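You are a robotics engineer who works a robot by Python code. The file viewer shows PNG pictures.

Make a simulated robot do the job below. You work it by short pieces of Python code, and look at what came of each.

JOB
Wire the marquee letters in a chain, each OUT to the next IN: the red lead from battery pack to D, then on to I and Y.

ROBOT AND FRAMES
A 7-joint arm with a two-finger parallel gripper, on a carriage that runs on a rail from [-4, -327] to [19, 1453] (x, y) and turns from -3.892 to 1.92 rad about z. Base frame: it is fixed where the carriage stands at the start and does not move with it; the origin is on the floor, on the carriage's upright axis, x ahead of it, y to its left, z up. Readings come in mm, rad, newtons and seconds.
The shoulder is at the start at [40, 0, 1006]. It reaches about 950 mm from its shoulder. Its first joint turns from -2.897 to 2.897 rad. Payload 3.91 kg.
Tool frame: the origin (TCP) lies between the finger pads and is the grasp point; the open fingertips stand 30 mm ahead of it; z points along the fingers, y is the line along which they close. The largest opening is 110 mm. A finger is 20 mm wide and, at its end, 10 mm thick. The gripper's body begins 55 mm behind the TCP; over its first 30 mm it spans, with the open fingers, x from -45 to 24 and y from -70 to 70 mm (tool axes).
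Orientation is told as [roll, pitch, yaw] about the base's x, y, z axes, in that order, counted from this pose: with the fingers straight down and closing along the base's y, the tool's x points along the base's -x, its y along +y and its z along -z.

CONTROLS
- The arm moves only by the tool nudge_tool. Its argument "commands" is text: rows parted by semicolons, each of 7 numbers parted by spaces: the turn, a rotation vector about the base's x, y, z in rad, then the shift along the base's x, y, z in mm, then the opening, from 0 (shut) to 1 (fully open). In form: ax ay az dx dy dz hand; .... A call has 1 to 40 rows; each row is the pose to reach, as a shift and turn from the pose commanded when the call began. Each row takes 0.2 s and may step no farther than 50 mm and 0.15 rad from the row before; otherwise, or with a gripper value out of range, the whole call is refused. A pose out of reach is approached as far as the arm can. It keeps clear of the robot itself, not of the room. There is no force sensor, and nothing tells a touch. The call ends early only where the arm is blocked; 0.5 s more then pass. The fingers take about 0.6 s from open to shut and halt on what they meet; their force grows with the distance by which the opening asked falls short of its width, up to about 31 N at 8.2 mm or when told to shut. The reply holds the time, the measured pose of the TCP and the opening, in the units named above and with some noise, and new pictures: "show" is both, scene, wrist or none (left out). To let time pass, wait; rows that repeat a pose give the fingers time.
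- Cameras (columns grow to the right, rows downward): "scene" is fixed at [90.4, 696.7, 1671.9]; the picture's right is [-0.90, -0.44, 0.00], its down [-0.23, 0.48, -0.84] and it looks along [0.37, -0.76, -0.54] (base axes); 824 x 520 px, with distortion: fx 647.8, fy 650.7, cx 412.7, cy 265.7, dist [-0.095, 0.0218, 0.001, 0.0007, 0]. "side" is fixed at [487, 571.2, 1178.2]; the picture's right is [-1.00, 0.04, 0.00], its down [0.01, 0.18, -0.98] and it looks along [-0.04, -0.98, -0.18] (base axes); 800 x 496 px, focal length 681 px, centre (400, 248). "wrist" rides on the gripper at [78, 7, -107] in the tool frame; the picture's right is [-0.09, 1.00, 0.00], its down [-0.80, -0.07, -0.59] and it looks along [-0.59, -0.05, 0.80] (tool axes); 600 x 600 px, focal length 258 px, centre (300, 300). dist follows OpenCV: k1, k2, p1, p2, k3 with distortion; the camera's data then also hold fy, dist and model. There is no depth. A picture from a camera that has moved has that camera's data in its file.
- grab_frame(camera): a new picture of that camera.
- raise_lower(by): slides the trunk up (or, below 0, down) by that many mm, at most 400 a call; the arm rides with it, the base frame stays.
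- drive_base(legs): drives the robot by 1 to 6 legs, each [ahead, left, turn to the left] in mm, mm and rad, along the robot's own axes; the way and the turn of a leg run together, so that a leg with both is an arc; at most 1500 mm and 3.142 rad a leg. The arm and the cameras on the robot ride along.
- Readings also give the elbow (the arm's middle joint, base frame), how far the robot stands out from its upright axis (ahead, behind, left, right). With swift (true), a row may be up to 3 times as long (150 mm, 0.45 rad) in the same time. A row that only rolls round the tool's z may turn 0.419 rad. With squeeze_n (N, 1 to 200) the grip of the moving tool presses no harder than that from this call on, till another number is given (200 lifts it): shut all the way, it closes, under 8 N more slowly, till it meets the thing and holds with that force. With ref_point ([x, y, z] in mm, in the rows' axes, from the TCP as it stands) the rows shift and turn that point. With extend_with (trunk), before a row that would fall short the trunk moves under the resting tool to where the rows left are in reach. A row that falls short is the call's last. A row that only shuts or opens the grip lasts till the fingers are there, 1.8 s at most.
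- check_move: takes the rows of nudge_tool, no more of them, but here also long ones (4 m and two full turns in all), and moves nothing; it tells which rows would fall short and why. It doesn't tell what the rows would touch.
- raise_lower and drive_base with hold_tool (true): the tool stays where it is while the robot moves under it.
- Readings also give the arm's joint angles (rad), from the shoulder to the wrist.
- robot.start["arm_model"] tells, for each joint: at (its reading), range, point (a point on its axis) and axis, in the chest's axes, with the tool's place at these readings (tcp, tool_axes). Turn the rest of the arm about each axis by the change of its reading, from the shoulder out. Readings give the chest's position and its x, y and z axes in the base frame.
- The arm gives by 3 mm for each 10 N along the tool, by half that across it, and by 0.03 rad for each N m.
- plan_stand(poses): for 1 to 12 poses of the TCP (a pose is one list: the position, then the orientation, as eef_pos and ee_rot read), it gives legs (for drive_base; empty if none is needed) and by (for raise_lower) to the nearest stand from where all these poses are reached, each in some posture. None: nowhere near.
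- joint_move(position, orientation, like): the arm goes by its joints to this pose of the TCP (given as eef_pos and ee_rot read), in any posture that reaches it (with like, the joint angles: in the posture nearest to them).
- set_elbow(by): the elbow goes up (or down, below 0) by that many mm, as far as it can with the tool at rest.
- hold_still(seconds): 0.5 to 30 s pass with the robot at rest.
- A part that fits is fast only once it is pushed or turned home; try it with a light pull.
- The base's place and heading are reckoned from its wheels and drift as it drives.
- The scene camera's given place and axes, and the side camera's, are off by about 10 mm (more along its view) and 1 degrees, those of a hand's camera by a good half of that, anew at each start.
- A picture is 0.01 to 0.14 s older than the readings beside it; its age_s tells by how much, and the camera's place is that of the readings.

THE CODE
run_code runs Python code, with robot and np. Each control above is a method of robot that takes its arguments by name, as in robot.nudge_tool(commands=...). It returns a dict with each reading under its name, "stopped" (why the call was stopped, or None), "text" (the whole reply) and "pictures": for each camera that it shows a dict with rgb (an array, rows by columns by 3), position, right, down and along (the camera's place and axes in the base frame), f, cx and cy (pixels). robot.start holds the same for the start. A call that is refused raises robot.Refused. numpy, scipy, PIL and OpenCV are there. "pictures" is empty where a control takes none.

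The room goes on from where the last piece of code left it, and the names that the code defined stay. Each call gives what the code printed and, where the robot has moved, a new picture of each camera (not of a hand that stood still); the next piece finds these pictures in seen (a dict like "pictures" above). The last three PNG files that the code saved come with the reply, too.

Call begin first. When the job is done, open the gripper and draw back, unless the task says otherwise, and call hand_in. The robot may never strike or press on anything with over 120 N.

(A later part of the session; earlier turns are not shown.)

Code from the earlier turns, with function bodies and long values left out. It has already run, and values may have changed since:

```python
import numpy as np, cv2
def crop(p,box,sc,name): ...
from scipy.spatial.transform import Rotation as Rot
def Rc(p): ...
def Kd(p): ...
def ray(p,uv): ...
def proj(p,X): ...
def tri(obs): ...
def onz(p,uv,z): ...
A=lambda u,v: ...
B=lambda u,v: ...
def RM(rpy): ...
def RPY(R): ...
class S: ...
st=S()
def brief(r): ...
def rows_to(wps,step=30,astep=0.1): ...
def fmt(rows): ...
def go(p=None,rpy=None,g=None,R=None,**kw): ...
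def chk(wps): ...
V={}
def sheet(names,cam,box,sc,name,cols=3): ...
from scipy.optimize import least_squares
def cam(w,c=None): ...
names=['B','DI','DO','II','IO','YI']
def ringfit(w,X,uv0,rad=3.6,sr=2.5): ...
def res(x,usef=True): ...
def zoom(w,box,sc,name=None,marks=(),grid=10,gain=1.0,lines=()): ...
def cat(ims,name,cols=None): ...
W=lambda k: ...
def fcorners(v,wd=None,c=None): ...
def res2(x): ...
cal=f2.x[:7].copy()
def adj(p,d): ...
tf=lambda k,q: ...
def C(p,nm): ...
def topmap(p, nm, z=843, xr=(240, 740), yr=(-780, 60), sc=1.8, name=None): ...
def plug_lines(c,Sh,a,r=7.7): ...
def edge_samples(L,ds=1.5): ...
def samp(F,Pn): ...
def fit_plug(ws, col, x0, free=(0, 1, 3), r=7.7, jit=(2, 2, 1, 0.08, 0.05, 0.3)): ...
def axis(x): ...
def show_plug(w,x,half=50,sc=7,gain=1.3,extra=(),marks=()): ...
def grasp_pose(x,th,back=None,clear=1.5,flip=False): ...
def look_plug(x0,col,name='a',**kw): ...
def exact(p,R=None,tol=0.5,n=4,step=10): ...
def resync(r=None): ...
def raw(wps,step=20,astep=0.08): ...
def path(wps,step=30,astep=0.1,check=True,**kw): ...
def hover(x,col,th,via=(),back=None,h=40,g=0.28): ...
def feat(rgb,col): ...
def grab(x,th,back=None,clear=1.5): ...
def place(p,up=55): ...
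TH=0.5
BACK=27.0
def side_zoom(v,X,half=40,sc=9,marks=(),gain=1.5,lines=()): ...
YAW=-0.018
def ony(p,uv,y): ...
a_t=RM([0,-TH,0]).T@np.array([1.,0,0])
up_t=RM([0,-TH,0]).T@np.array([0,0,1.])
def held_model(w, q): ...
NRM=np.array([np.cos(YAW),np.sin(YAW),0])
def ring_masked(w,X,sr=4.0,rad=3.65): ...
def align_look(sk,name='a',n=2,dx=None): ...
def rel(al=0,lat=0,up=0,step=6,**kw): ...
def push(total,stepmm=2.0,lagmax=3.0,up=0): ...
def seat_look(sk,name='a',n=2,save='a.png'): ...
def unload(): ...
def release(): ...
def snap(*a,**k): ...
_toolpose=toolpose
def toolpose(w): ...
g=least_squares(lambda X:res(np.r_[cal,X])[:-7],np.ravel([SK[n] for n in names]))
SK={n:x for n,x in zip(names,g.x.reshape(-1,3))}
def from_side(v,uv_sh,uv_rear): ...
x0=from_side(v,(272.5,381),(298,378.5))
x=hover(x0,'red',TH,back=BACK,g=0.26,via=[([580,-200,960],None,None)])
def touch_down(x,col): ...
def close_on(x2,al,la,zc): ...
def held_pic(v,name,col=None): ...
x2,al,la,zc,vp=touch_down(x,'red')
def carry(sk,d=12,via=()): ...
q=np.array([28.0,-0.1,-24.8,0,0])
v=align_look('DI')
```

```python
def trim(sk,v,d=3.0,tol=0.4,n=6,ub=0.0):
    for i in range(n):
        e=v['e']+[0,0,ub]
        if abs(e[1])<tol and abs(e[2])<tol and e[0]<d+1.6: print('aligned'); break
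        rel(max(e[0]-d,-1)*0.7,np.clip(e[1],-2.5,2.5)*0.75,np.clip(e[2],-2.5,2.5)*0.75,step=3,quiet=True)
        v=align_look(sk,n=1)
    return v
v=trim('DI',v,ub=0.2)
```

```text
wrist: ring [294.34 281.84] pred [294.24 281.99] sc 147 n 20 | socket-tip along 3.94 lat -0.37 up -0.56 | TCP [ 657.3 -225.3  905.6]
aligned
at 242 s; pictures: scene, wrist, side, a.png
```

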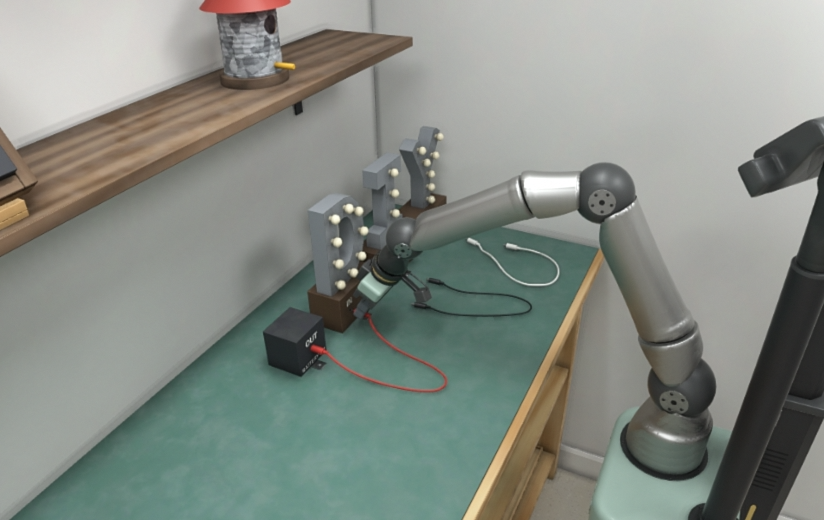

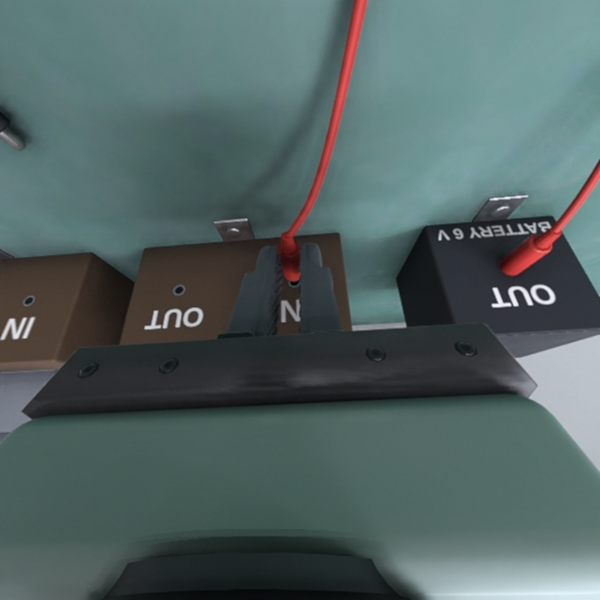

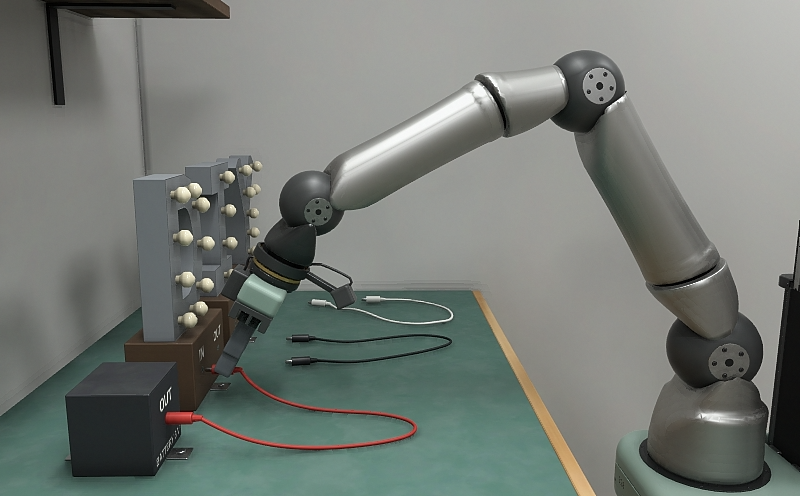

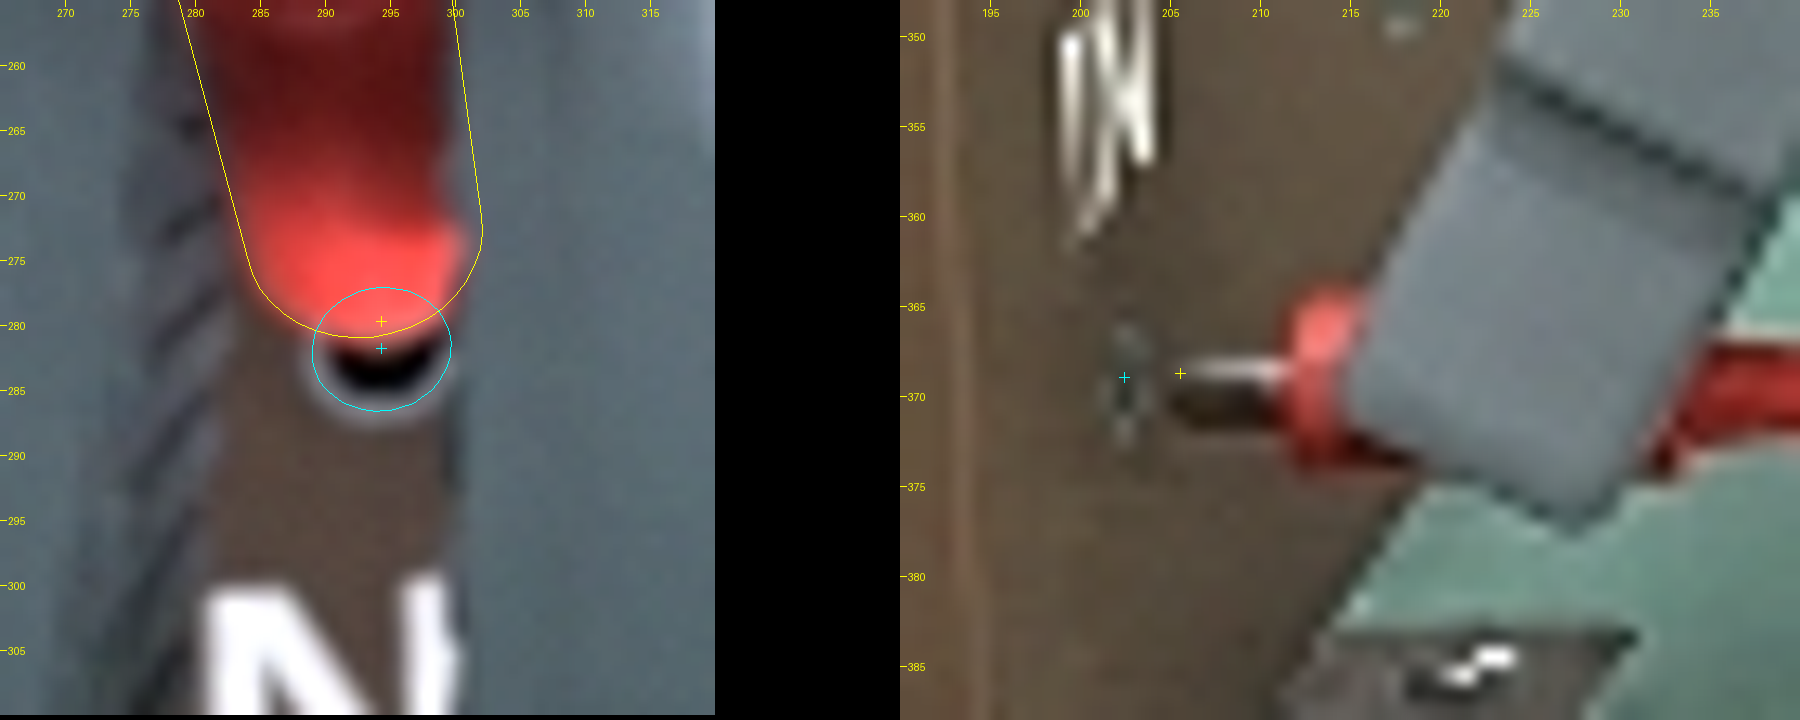

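```python
st_lat=-0.25
rel(0.5,st_lat,0,quiet=True)
push(20,1.5,lagmax=4.5)
v=seat_look('DI'); zoom(v['side'],(150,230,330,400),6,'b.png',gain=1.4);
```

```text
cmd 1.5 got along 0.1 lat 1.0 up -0.3 [-0.001, -0.501, -0.012] 11.0
cmd 3.0 got along 0.5 lat -0.8 up 1.0 [-0.003, -0.503, -0.013] 11.0
cmd 4.5 got along 2.1 lat -0.8 up 0.8 [-0.002, -0.499, -0.012] 11.0
cmd 6.0 got along 3.1 lat -1.2 up -1.4 [-0.003, -0.497, -0.012] 11.0
cmd 7.5 got along 2.2 lat 0.3 up 0.4 [-0.003, -0.497, -0.012] 11.0
lag
TCP [ 662.3 -224.7  905.3] cmd [ 666.34 -225.03  905.14]
at 245 s; pictures: scene, wrist, side, a.png, b.png
```

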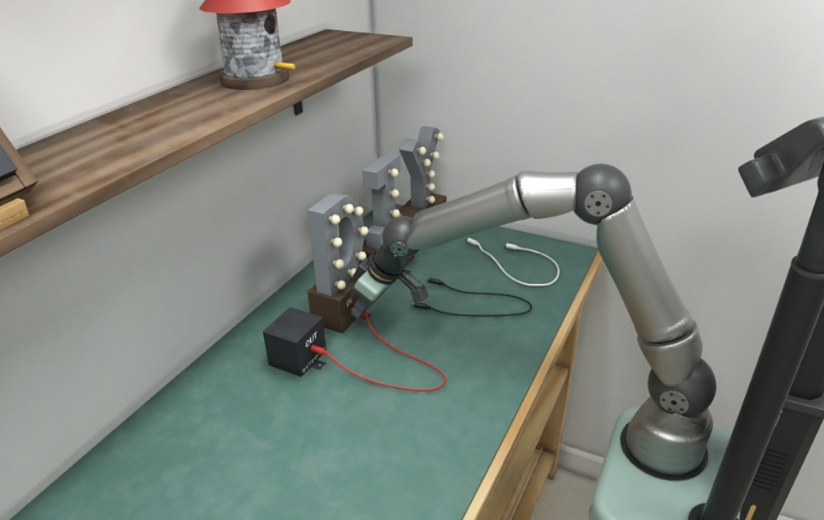

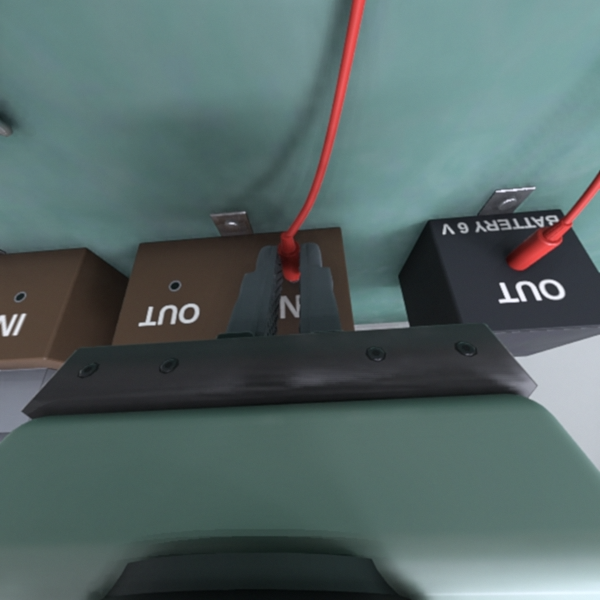

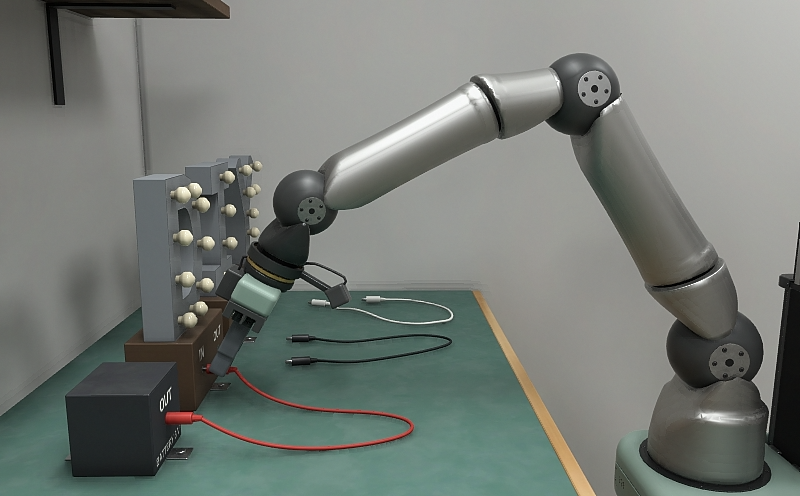

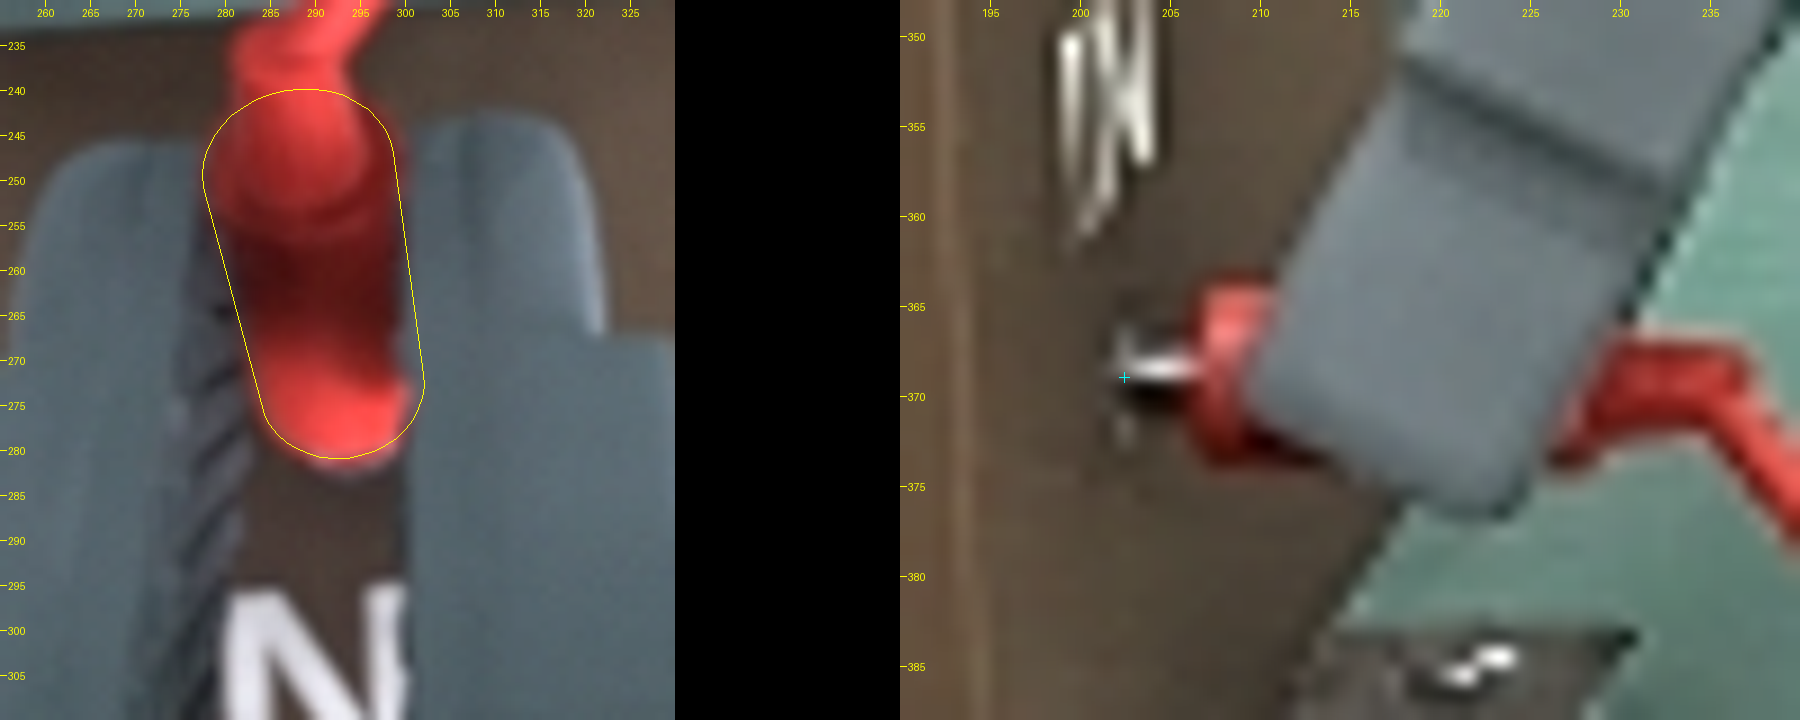

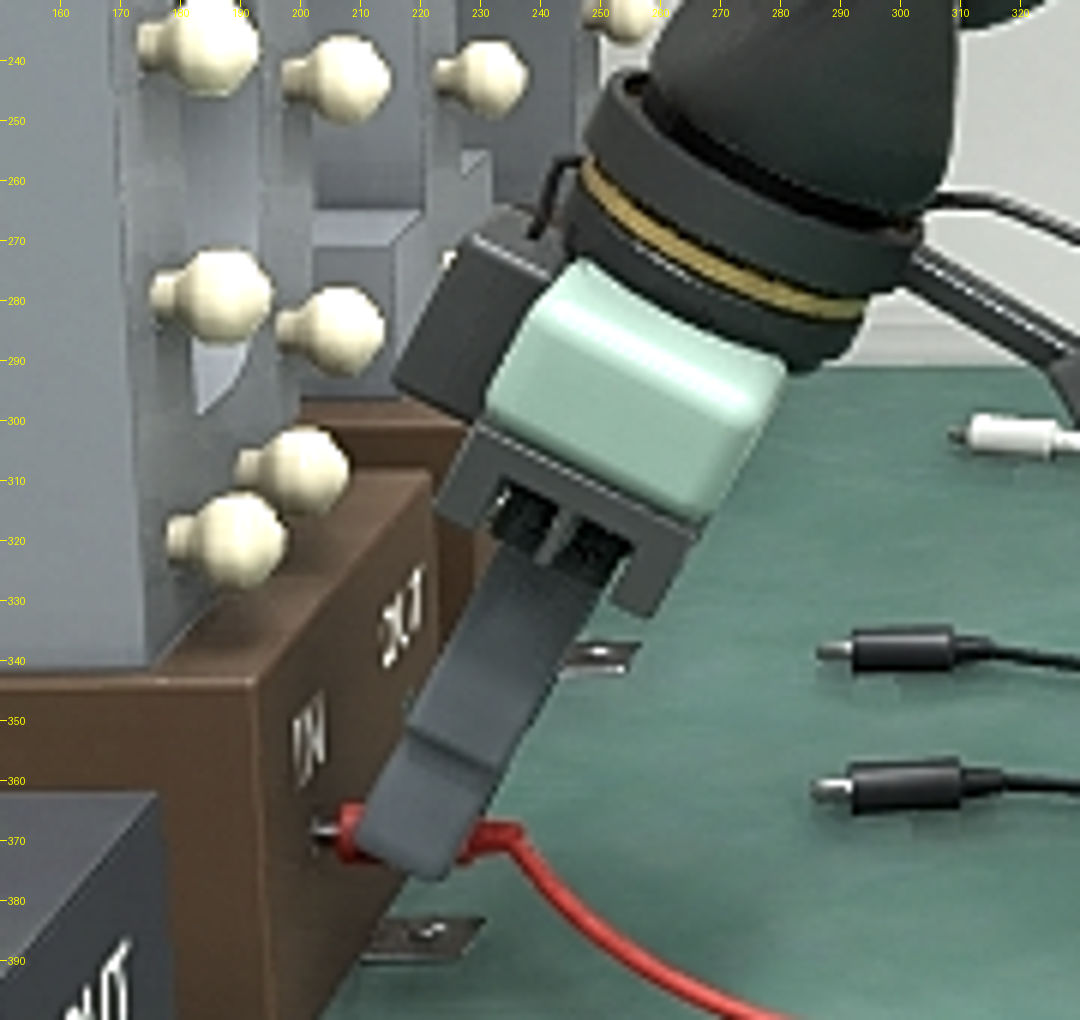

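```python
push(6,1.5,lagmax=99)
v=seat_look('DI',save='a.png')
push(3,1.5,lagmax=99)
v=seat_look('DI',save='b.png')
```

```text
cmd 1.5 got along 1.6 lat -1.4 up 0.0 [-0.003, -0.493, -0.016] 11.0
cmd 3.0 got along 3.1 lat -0.4 up 0.0 [-0.003, -0.49, -0.013] 11.0
cmd 4.5 got along 3.5 lat -0.4 up 0.0 [-0.005, -0.489, -0.013] 11.0
cmd 6.0 got along 5.2 lat -0.9 up 0.6 [-0.004, -0.49, -0.012] 11.0
TCP [ 667.5 -225.7  905.9] cmd [ 672.34 -225.13  905.14]
cmd 1.5 got along 1.8 lat -0.4 up 0.6 [-0.004, -0.49, -0.012] 11.0
cmd 3.0 got along 1.9 lat -0.4 up 0.7 [-0.003, -0.489, -0.013] 11.0
TCP [ 669.4 -226.1  906.6] cmd [ 675.34 -225.19  905.14]
at 249 s; pictures: scene, wrist, side, a.png, b.png
```

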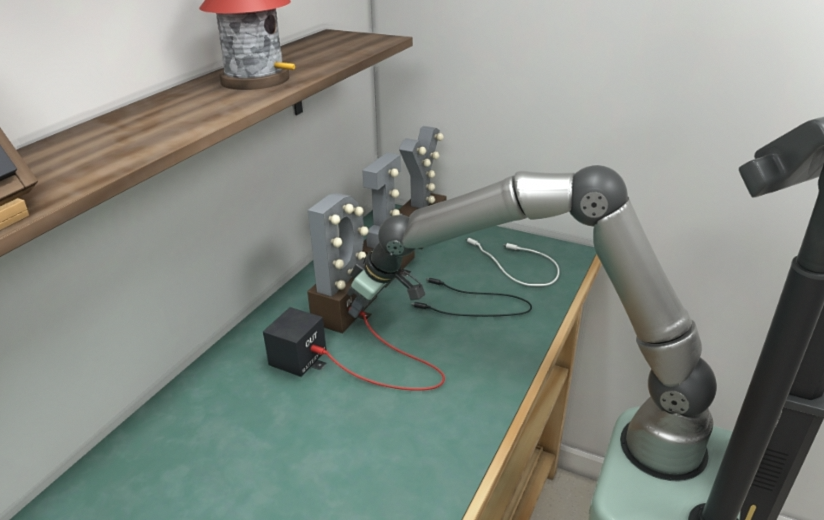

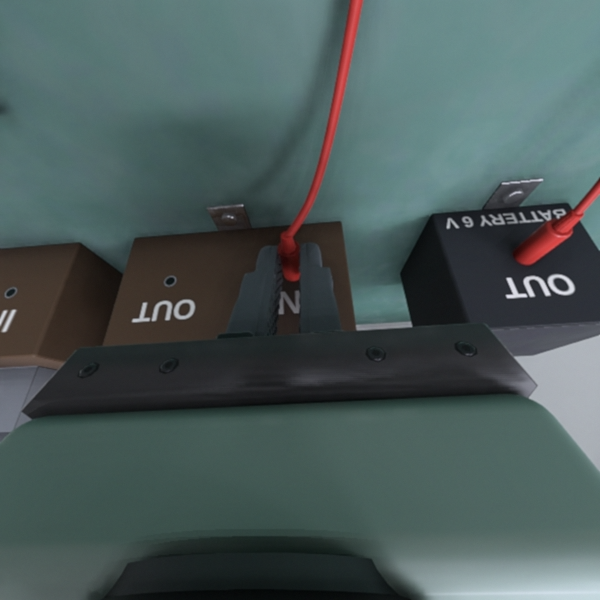

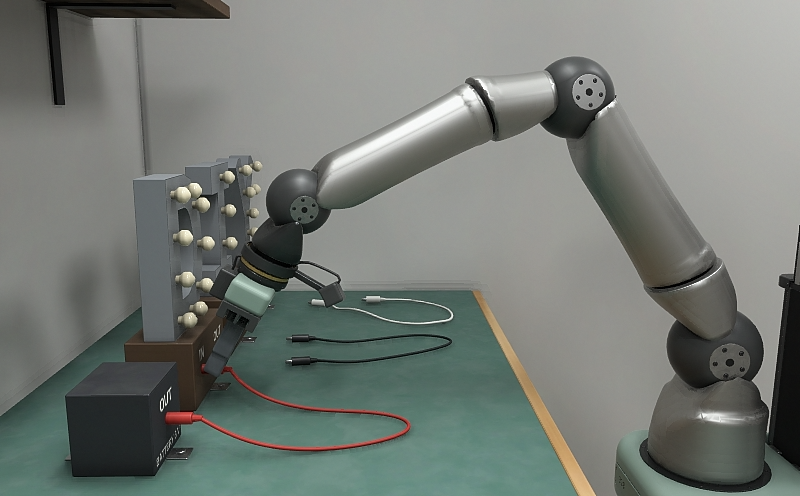

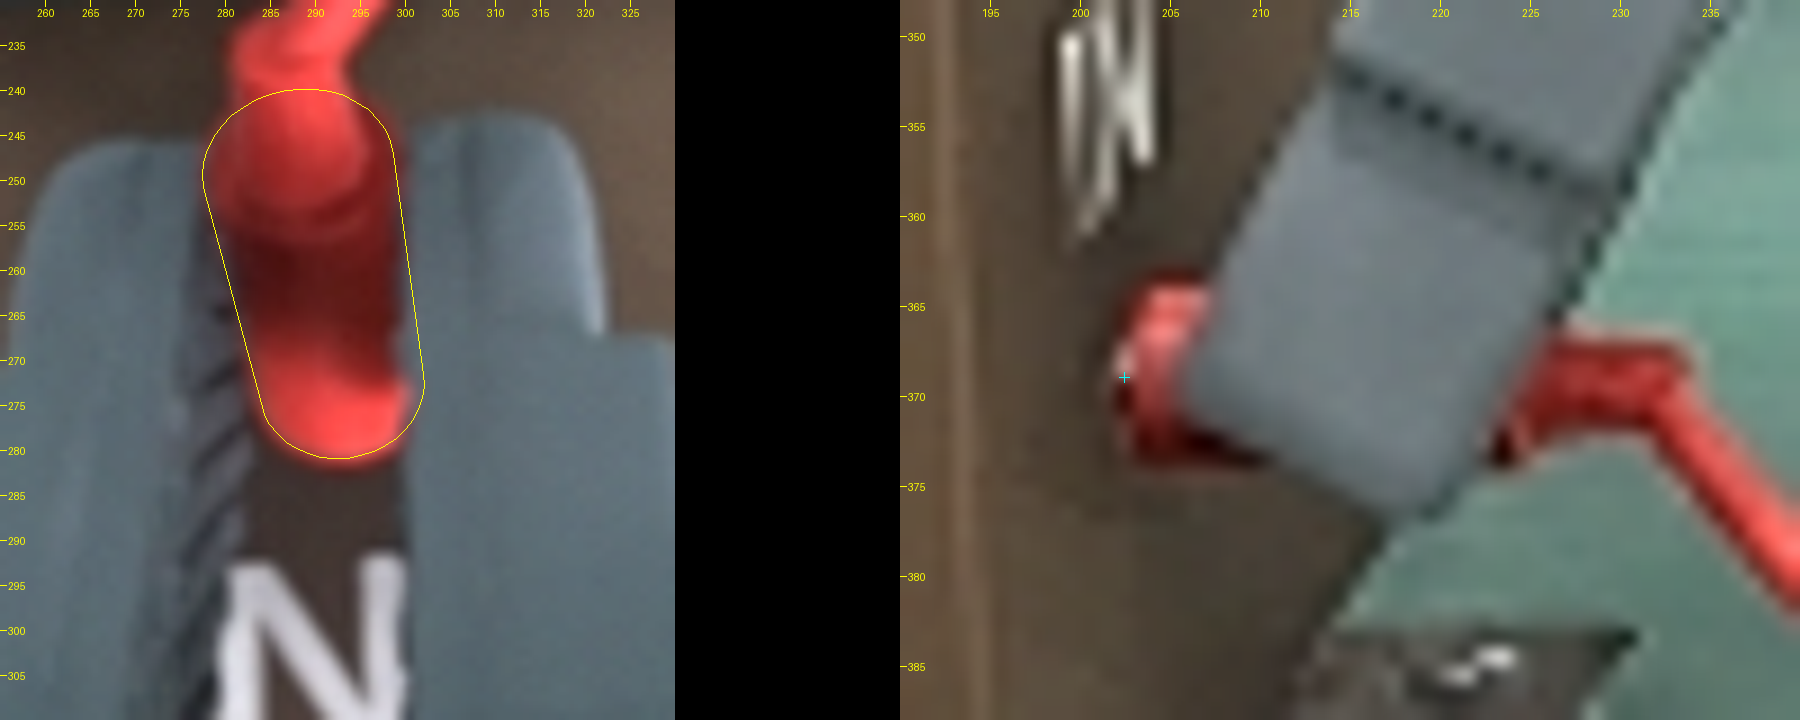

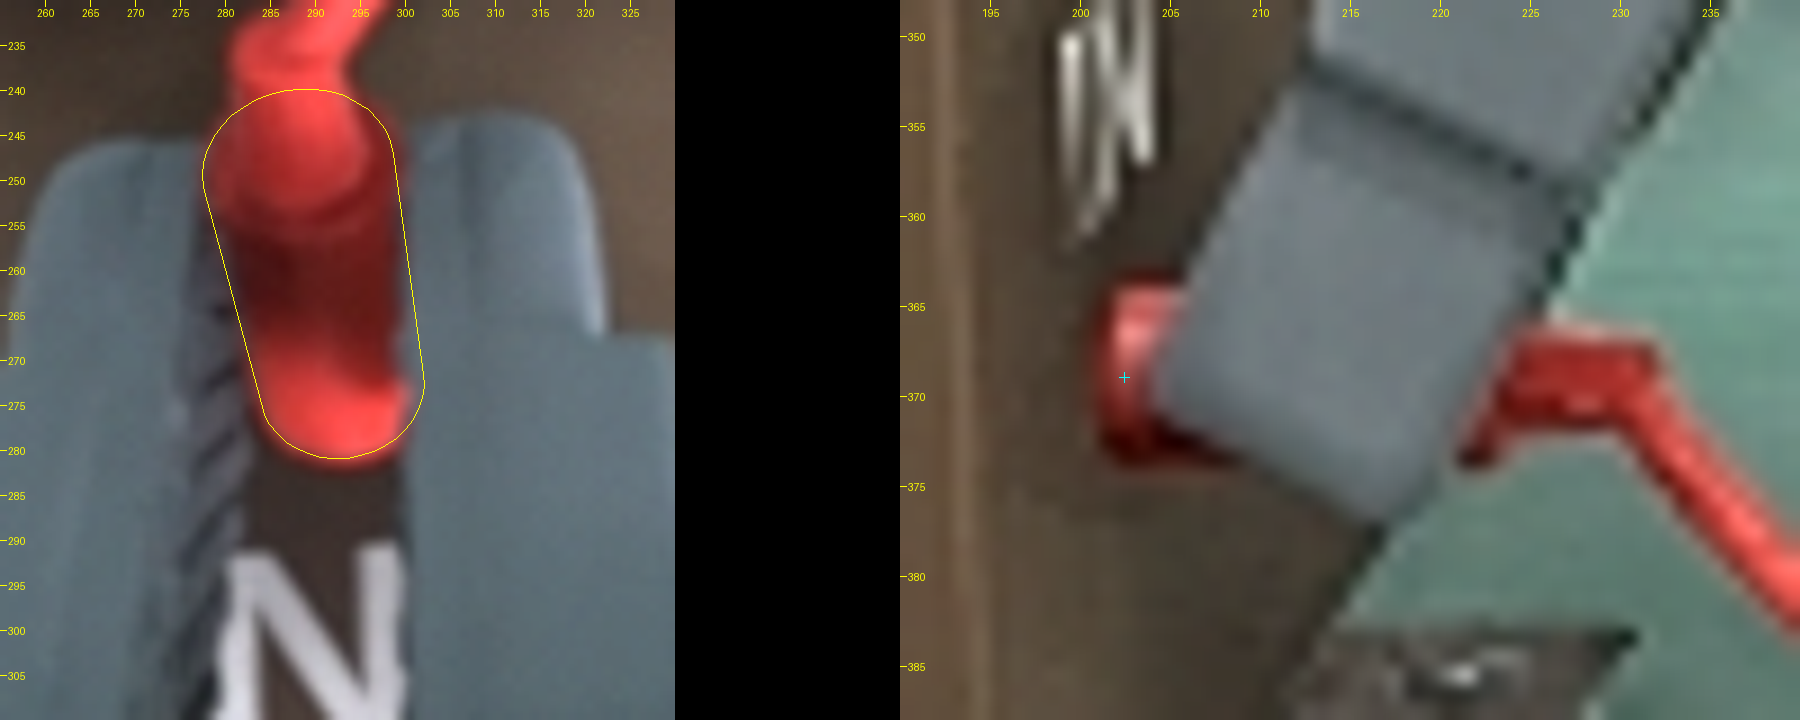

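```python
def strip(keys,sk,name,gain=1.8):
    ims=[]
    for k in keys:
        v=V[k]; us=proj(C(v['side'],'side'),SK[sk]); b=(int(us[0]-8),int(us[1]-12),int(us[0]+40),int(us[1]+12))
        ims.append(zoom(v['side'],b,16,gain=gain,grid=5,marks=[us]))
    cat(ims,name,2)
def finish(sk,extra=1.5):
    snap('s0',('side','wrist'),2)
    if extra: push(extra,1.5,lagmax=99)
    snap('s1',('side','wrist'),2)
    m=np.array(st.last['eef_pos']); lag=(st.p-m)@NRM; rel(-(lag-1.5),step=3)
    path([(None,None,0.0),(None,None,0.0)],squeeze_n=1.2)
    rel(-3.5,step=1); snap('s2',('side','wrist'),2)
    release(); v=snap('s3',('wrist','side','scene'),2)
    strip(['s0','s1','s2','s3'],sk,'a.png'); topmap(v['scene'],'scene',name='b.png'); return v
v=finish('DI')
```

```text
cmd 1.5 got along 0.2 lat 0.0 up 0.2 [-0.003, -0.482, -0.012] 11.0
t 250.9 pos [669.2, -226.1, 906.4] rot [-0.004, -0.497, -0.012] w 11.0 stop None | cmd [ 671.12 -225.11  905.14] [-0.0, -0.5, -0.018]
t 252.0 pos [669.2, -226.0, 906.6] rot [-0.001, -0.497, -0.02] w 12.1 stop None | cmd [ 671.12 -225.11  905.14] [-0.0, -0.5, -0.018]
t 253.3 pos [668.5, -226.3, 905.6] rot [-0.002, -0.505, -0.014] w 12.3 stop None | cmd [ 667.62 -225.05  905.14] [-0.0, -0.5, -0.018]
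t 257.5 pos [611.3, -224.0, 950.1] rot [-0.005, -0.498, -0.016] w 30.0 stop None | cmd [ 612.63 -224.06  950.14] [-0.0, -0.5, -0.018]
at 258 s; pictures: scene, wrist, side, a.png, b.png
```

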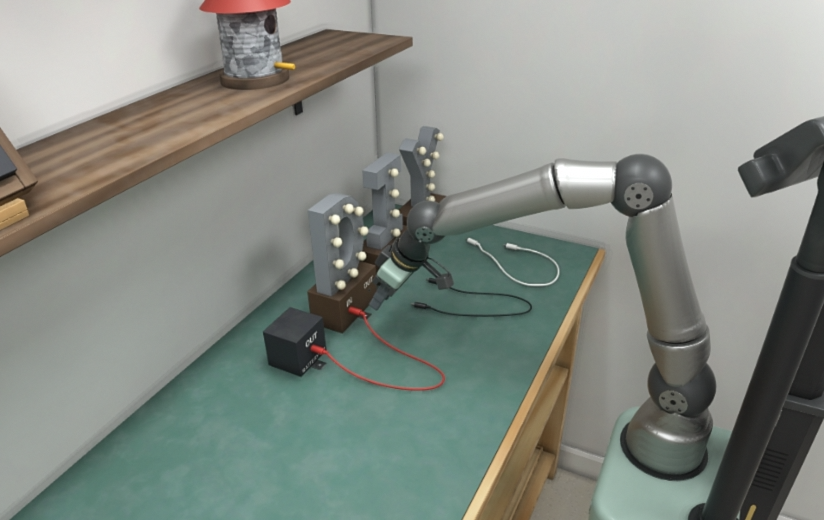

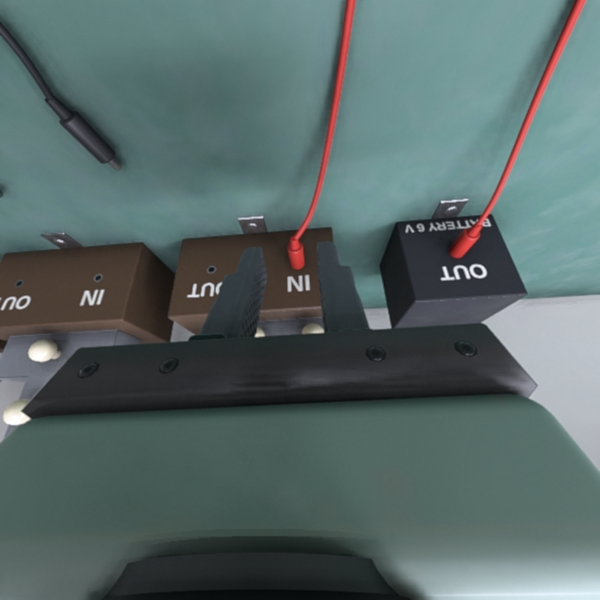

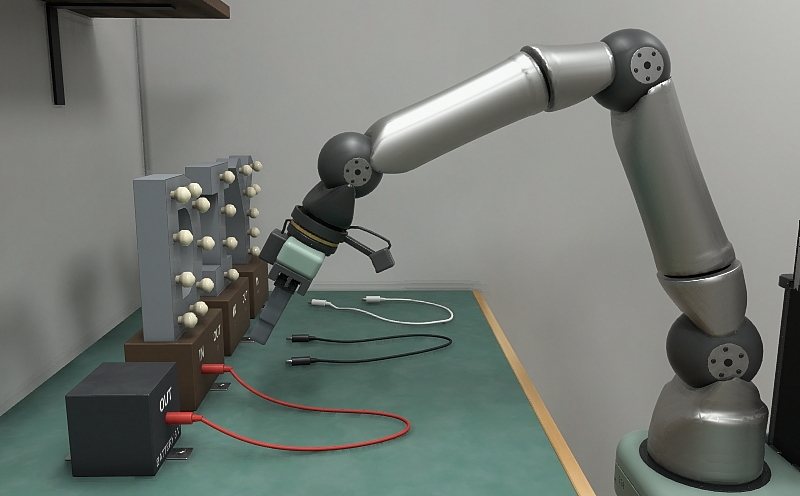

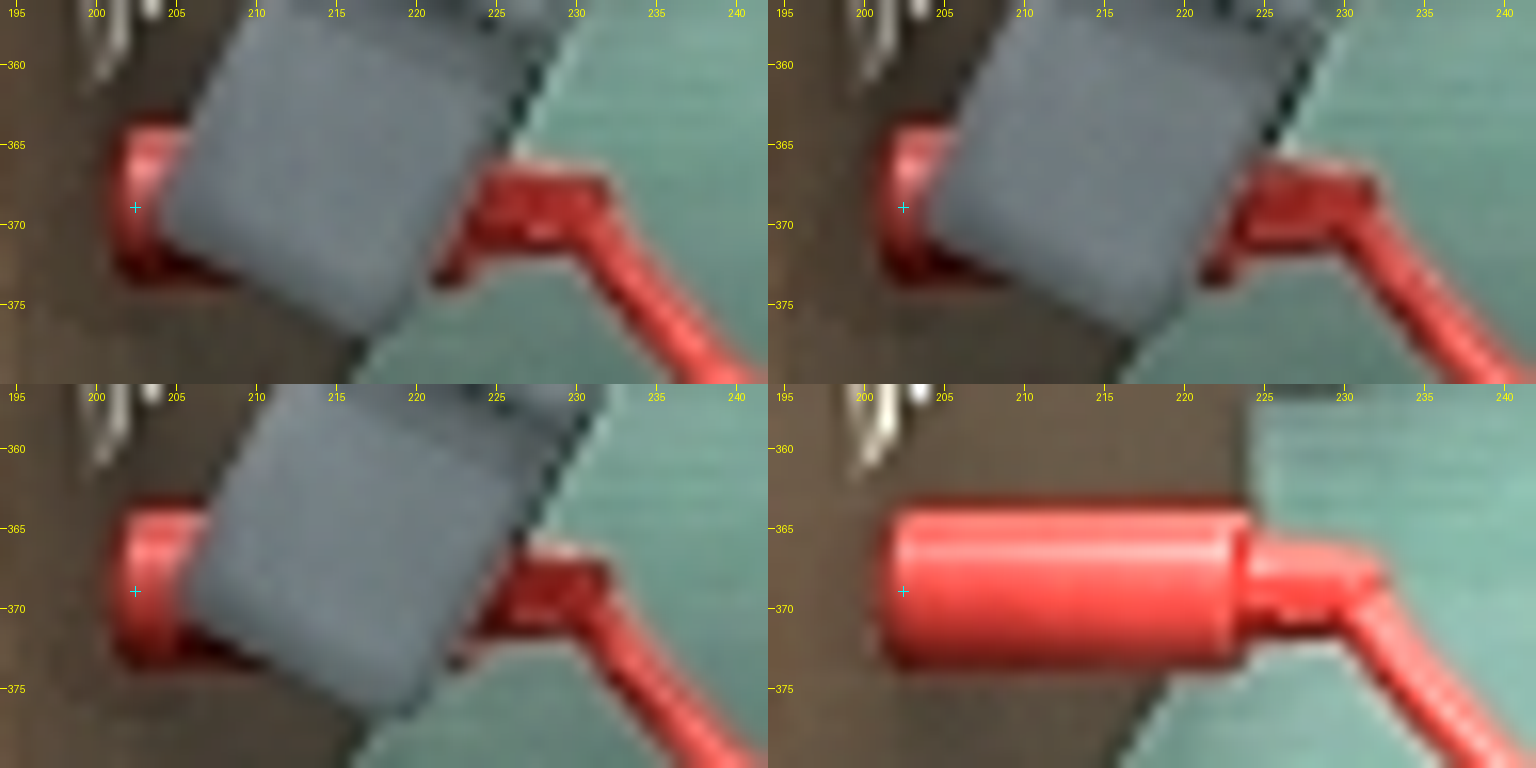

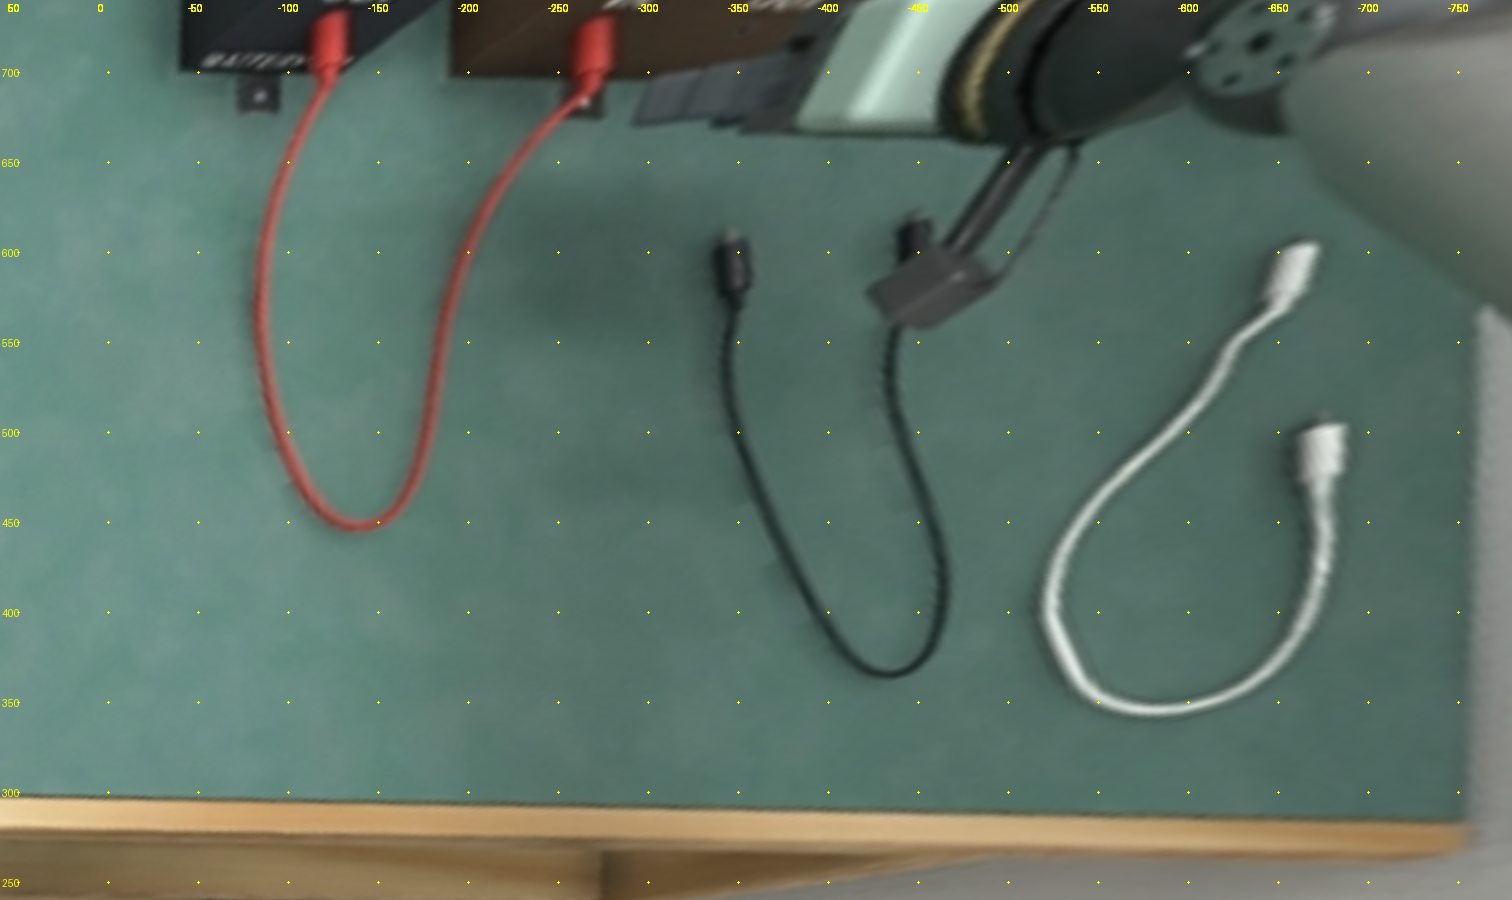

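```python
OFF=np.array([1.3,1.2,0])
def touch_down(x,col):
    gp,gR=grasp_pose(x,TH,back=BACK,clear=0)
    go(gp+OFF+[0,0,6],R=gR,step=6,quiet=True)
    zs=[]
    for dz in (2.5,1,-0.5,-1.7,-2.9):
        r=go(gp+OFF+[0,0,dz],quiet=True); zs.append((round(float(st.p[2]),1),r['eef_pos'][2]))
        if len(zs)>2 and zs[-1][1]-zs[-1][0]>0.8 and abs(zs[-2][1]-zs[-1][1])<0.25: break
    print('cmd z, read z',zs); zc=min(zs[-1][1],zs[-1][0]+2)
    v=snap('pre',('wrist','side')); p,R=toolpose(v['wrist'])
    x2=x.copy(); x2[2]=p[2]-23.9
    x2,sc=fit_plug([v['wrist']],col,x2); d=x2[:3]-p; yaw=RPY(R)[2]
    al=d@[np.cos(yaw),np.sin(yaw),0]; la=d@[-np.sin(yaw),np.cos(yaw),0]
    print('in hand: along %.1f lat %.1f dyaw %.3f score %.0f'%(al,la,x2[3]-yaw,sc))
    cat([show_plug(v['wrist'],x2,gain=1.8),side_zoom(v,x2[:3]-[10,0,0],30,12,gain=1.7)],'b.png')
    return x2,al,la,zc,v
x=hover([604,-344,0.02],'black',TH,back=BACK,g=0.26,via=[([580,-320,960],None,None)])
x2,al,la,zc,vp=touch_down(x,'black')
```

```text
t 259.8 pos [576.6, -345.8, 912.7] rot [-0.004, -0.502, 0.019] w 28.9 stop None | cmd [ 577.01 -344.54  913.22] [0.0, -0.5, 0.02]
plug [ 602.46 -342.33  847.1 ] yaw 0.134 score 25.6
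t 261.1 pos [576.2, -348.2, 888.9] rot [-0.003, -0.502, 0.132] w 28.9 stop None | cmd [ 575.71 -345.94  889.22] [0.0, -0.5, 0.134]
plug [ 602.62 -343.01  847.1 ] yaw 0.128 score 22.8
[0.562, 0.276, 0.419, 1.925, 0.075, 0.483, -0.37]
cmd z, read z [(874.2, 872.2), (872.7, 871.9), (871.2, 870.5), (870.0, 870.4), (868.8, 870.4)]
in hand: along 25.0 lat 0.4 dyaw 0.007 score 19
at 265 s; pictures: scene, wrist, side, a.png, b.png
```

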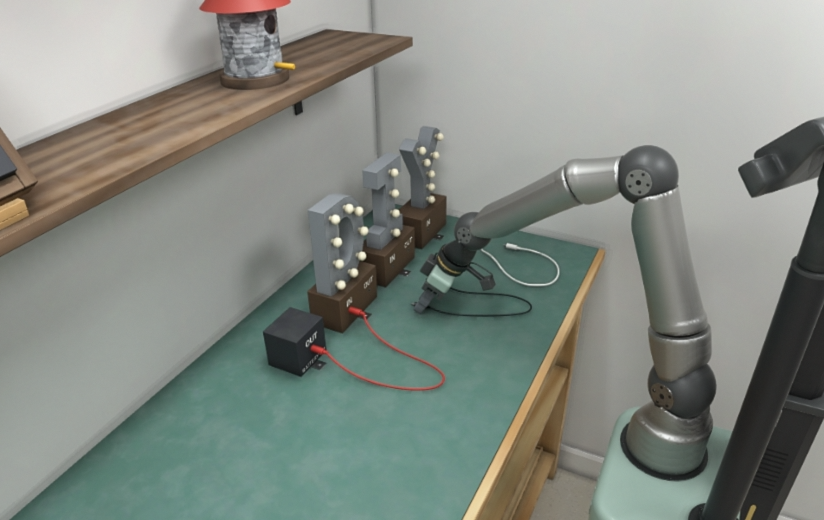

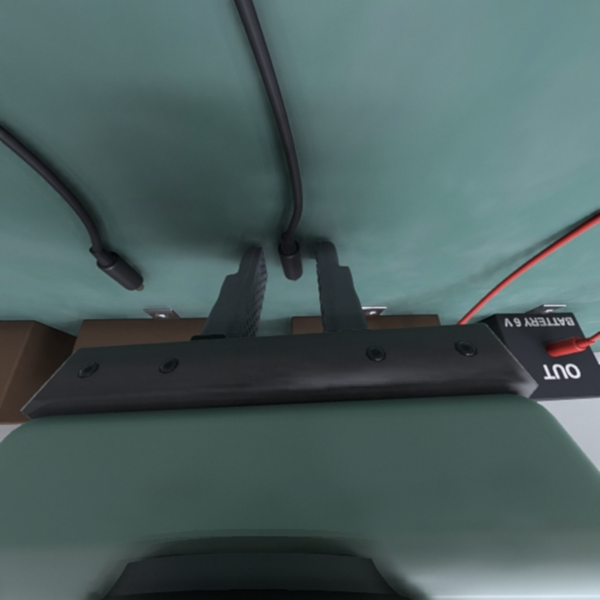

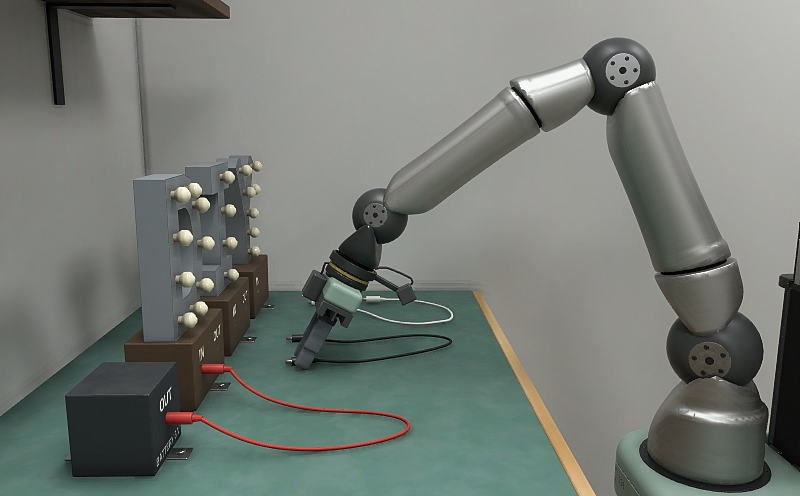

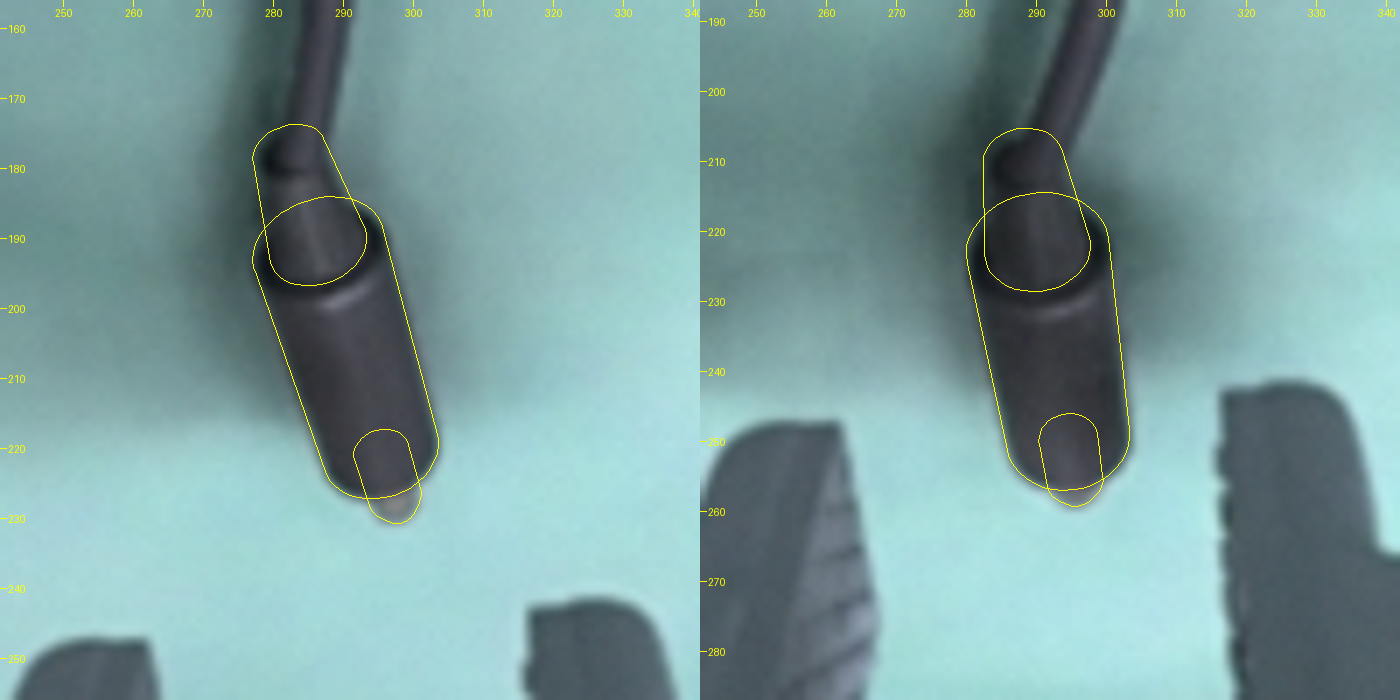

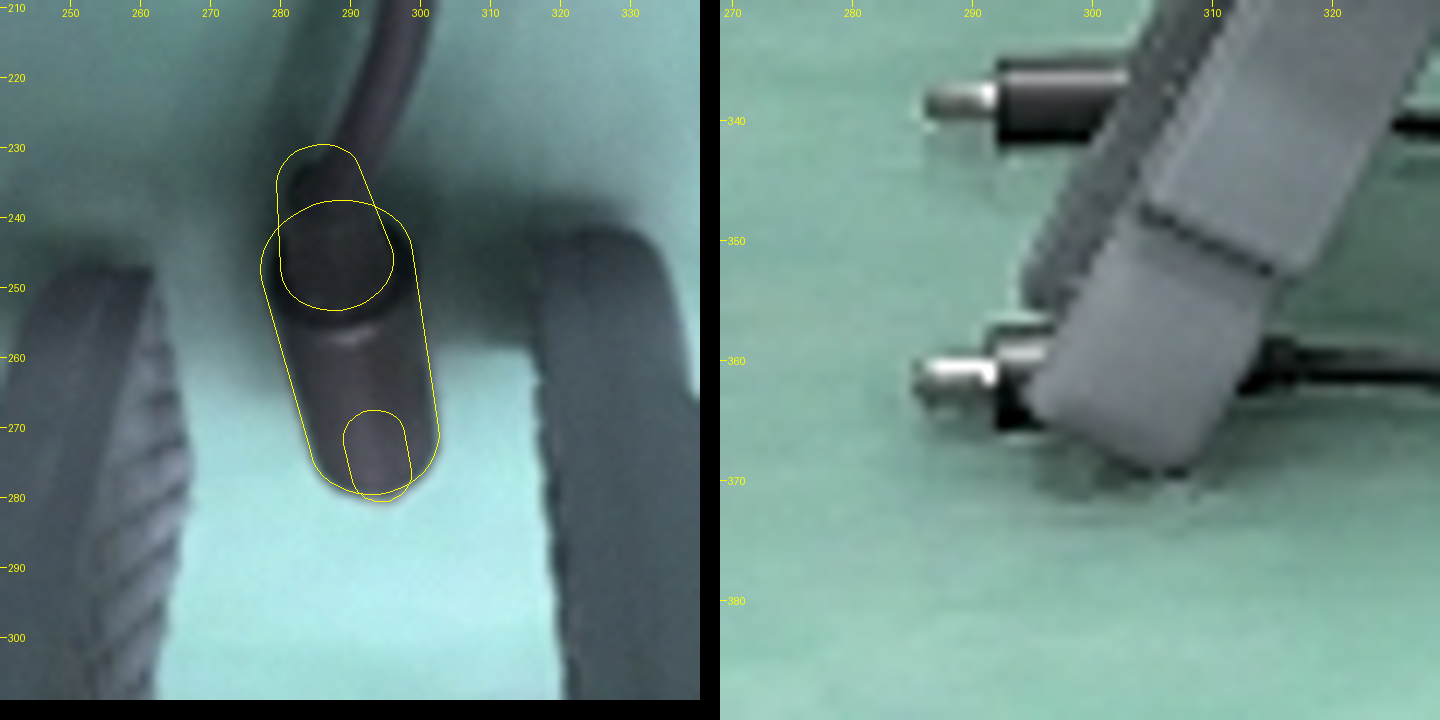

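```python
v=close_on(x2,26.5,la,zc)
q=np.array([28.0,-0.1,-24.5,0,0])
carry('DO')
v=align_look('DO'); held_pic(v,'b.png'); held_pic(V['held'],'c.png')
```

```text
t 265.3 pos [576.1, -346.6, 870.4] rot [-0.002, -0.505, 0.129] w 28.9 stop None | cmd [ 575.92 -345.11  871.  ] [0.0, -0.5, 0.128]
t 266.1 pos [575.7, -346.5, 870.4] rot [-0.001, -0.506, 0.127] w 10.8 stop None | cmd [ 575.92 -345.11  871.  ] [0.0, -0.5, 0.128]
t 269.5 pos [646.1, -305.7, 905.2] rot [0.0, -0.502, -0.012] w 10.8 stop None | cmd [ 648.54 -304.9   905.34] [-0.0, -0.5, -0.018]
wrist: ring [295.64 288.27] pred [295.24 288.57] sc 188 n 33 | socket-tip along 12.59 lat -0.24 up -0.31 | TCP [ 646.1 -305.7  905. ]
at 270 s; pictures: scene, wrist, side, a.png, b.png, c.png
```

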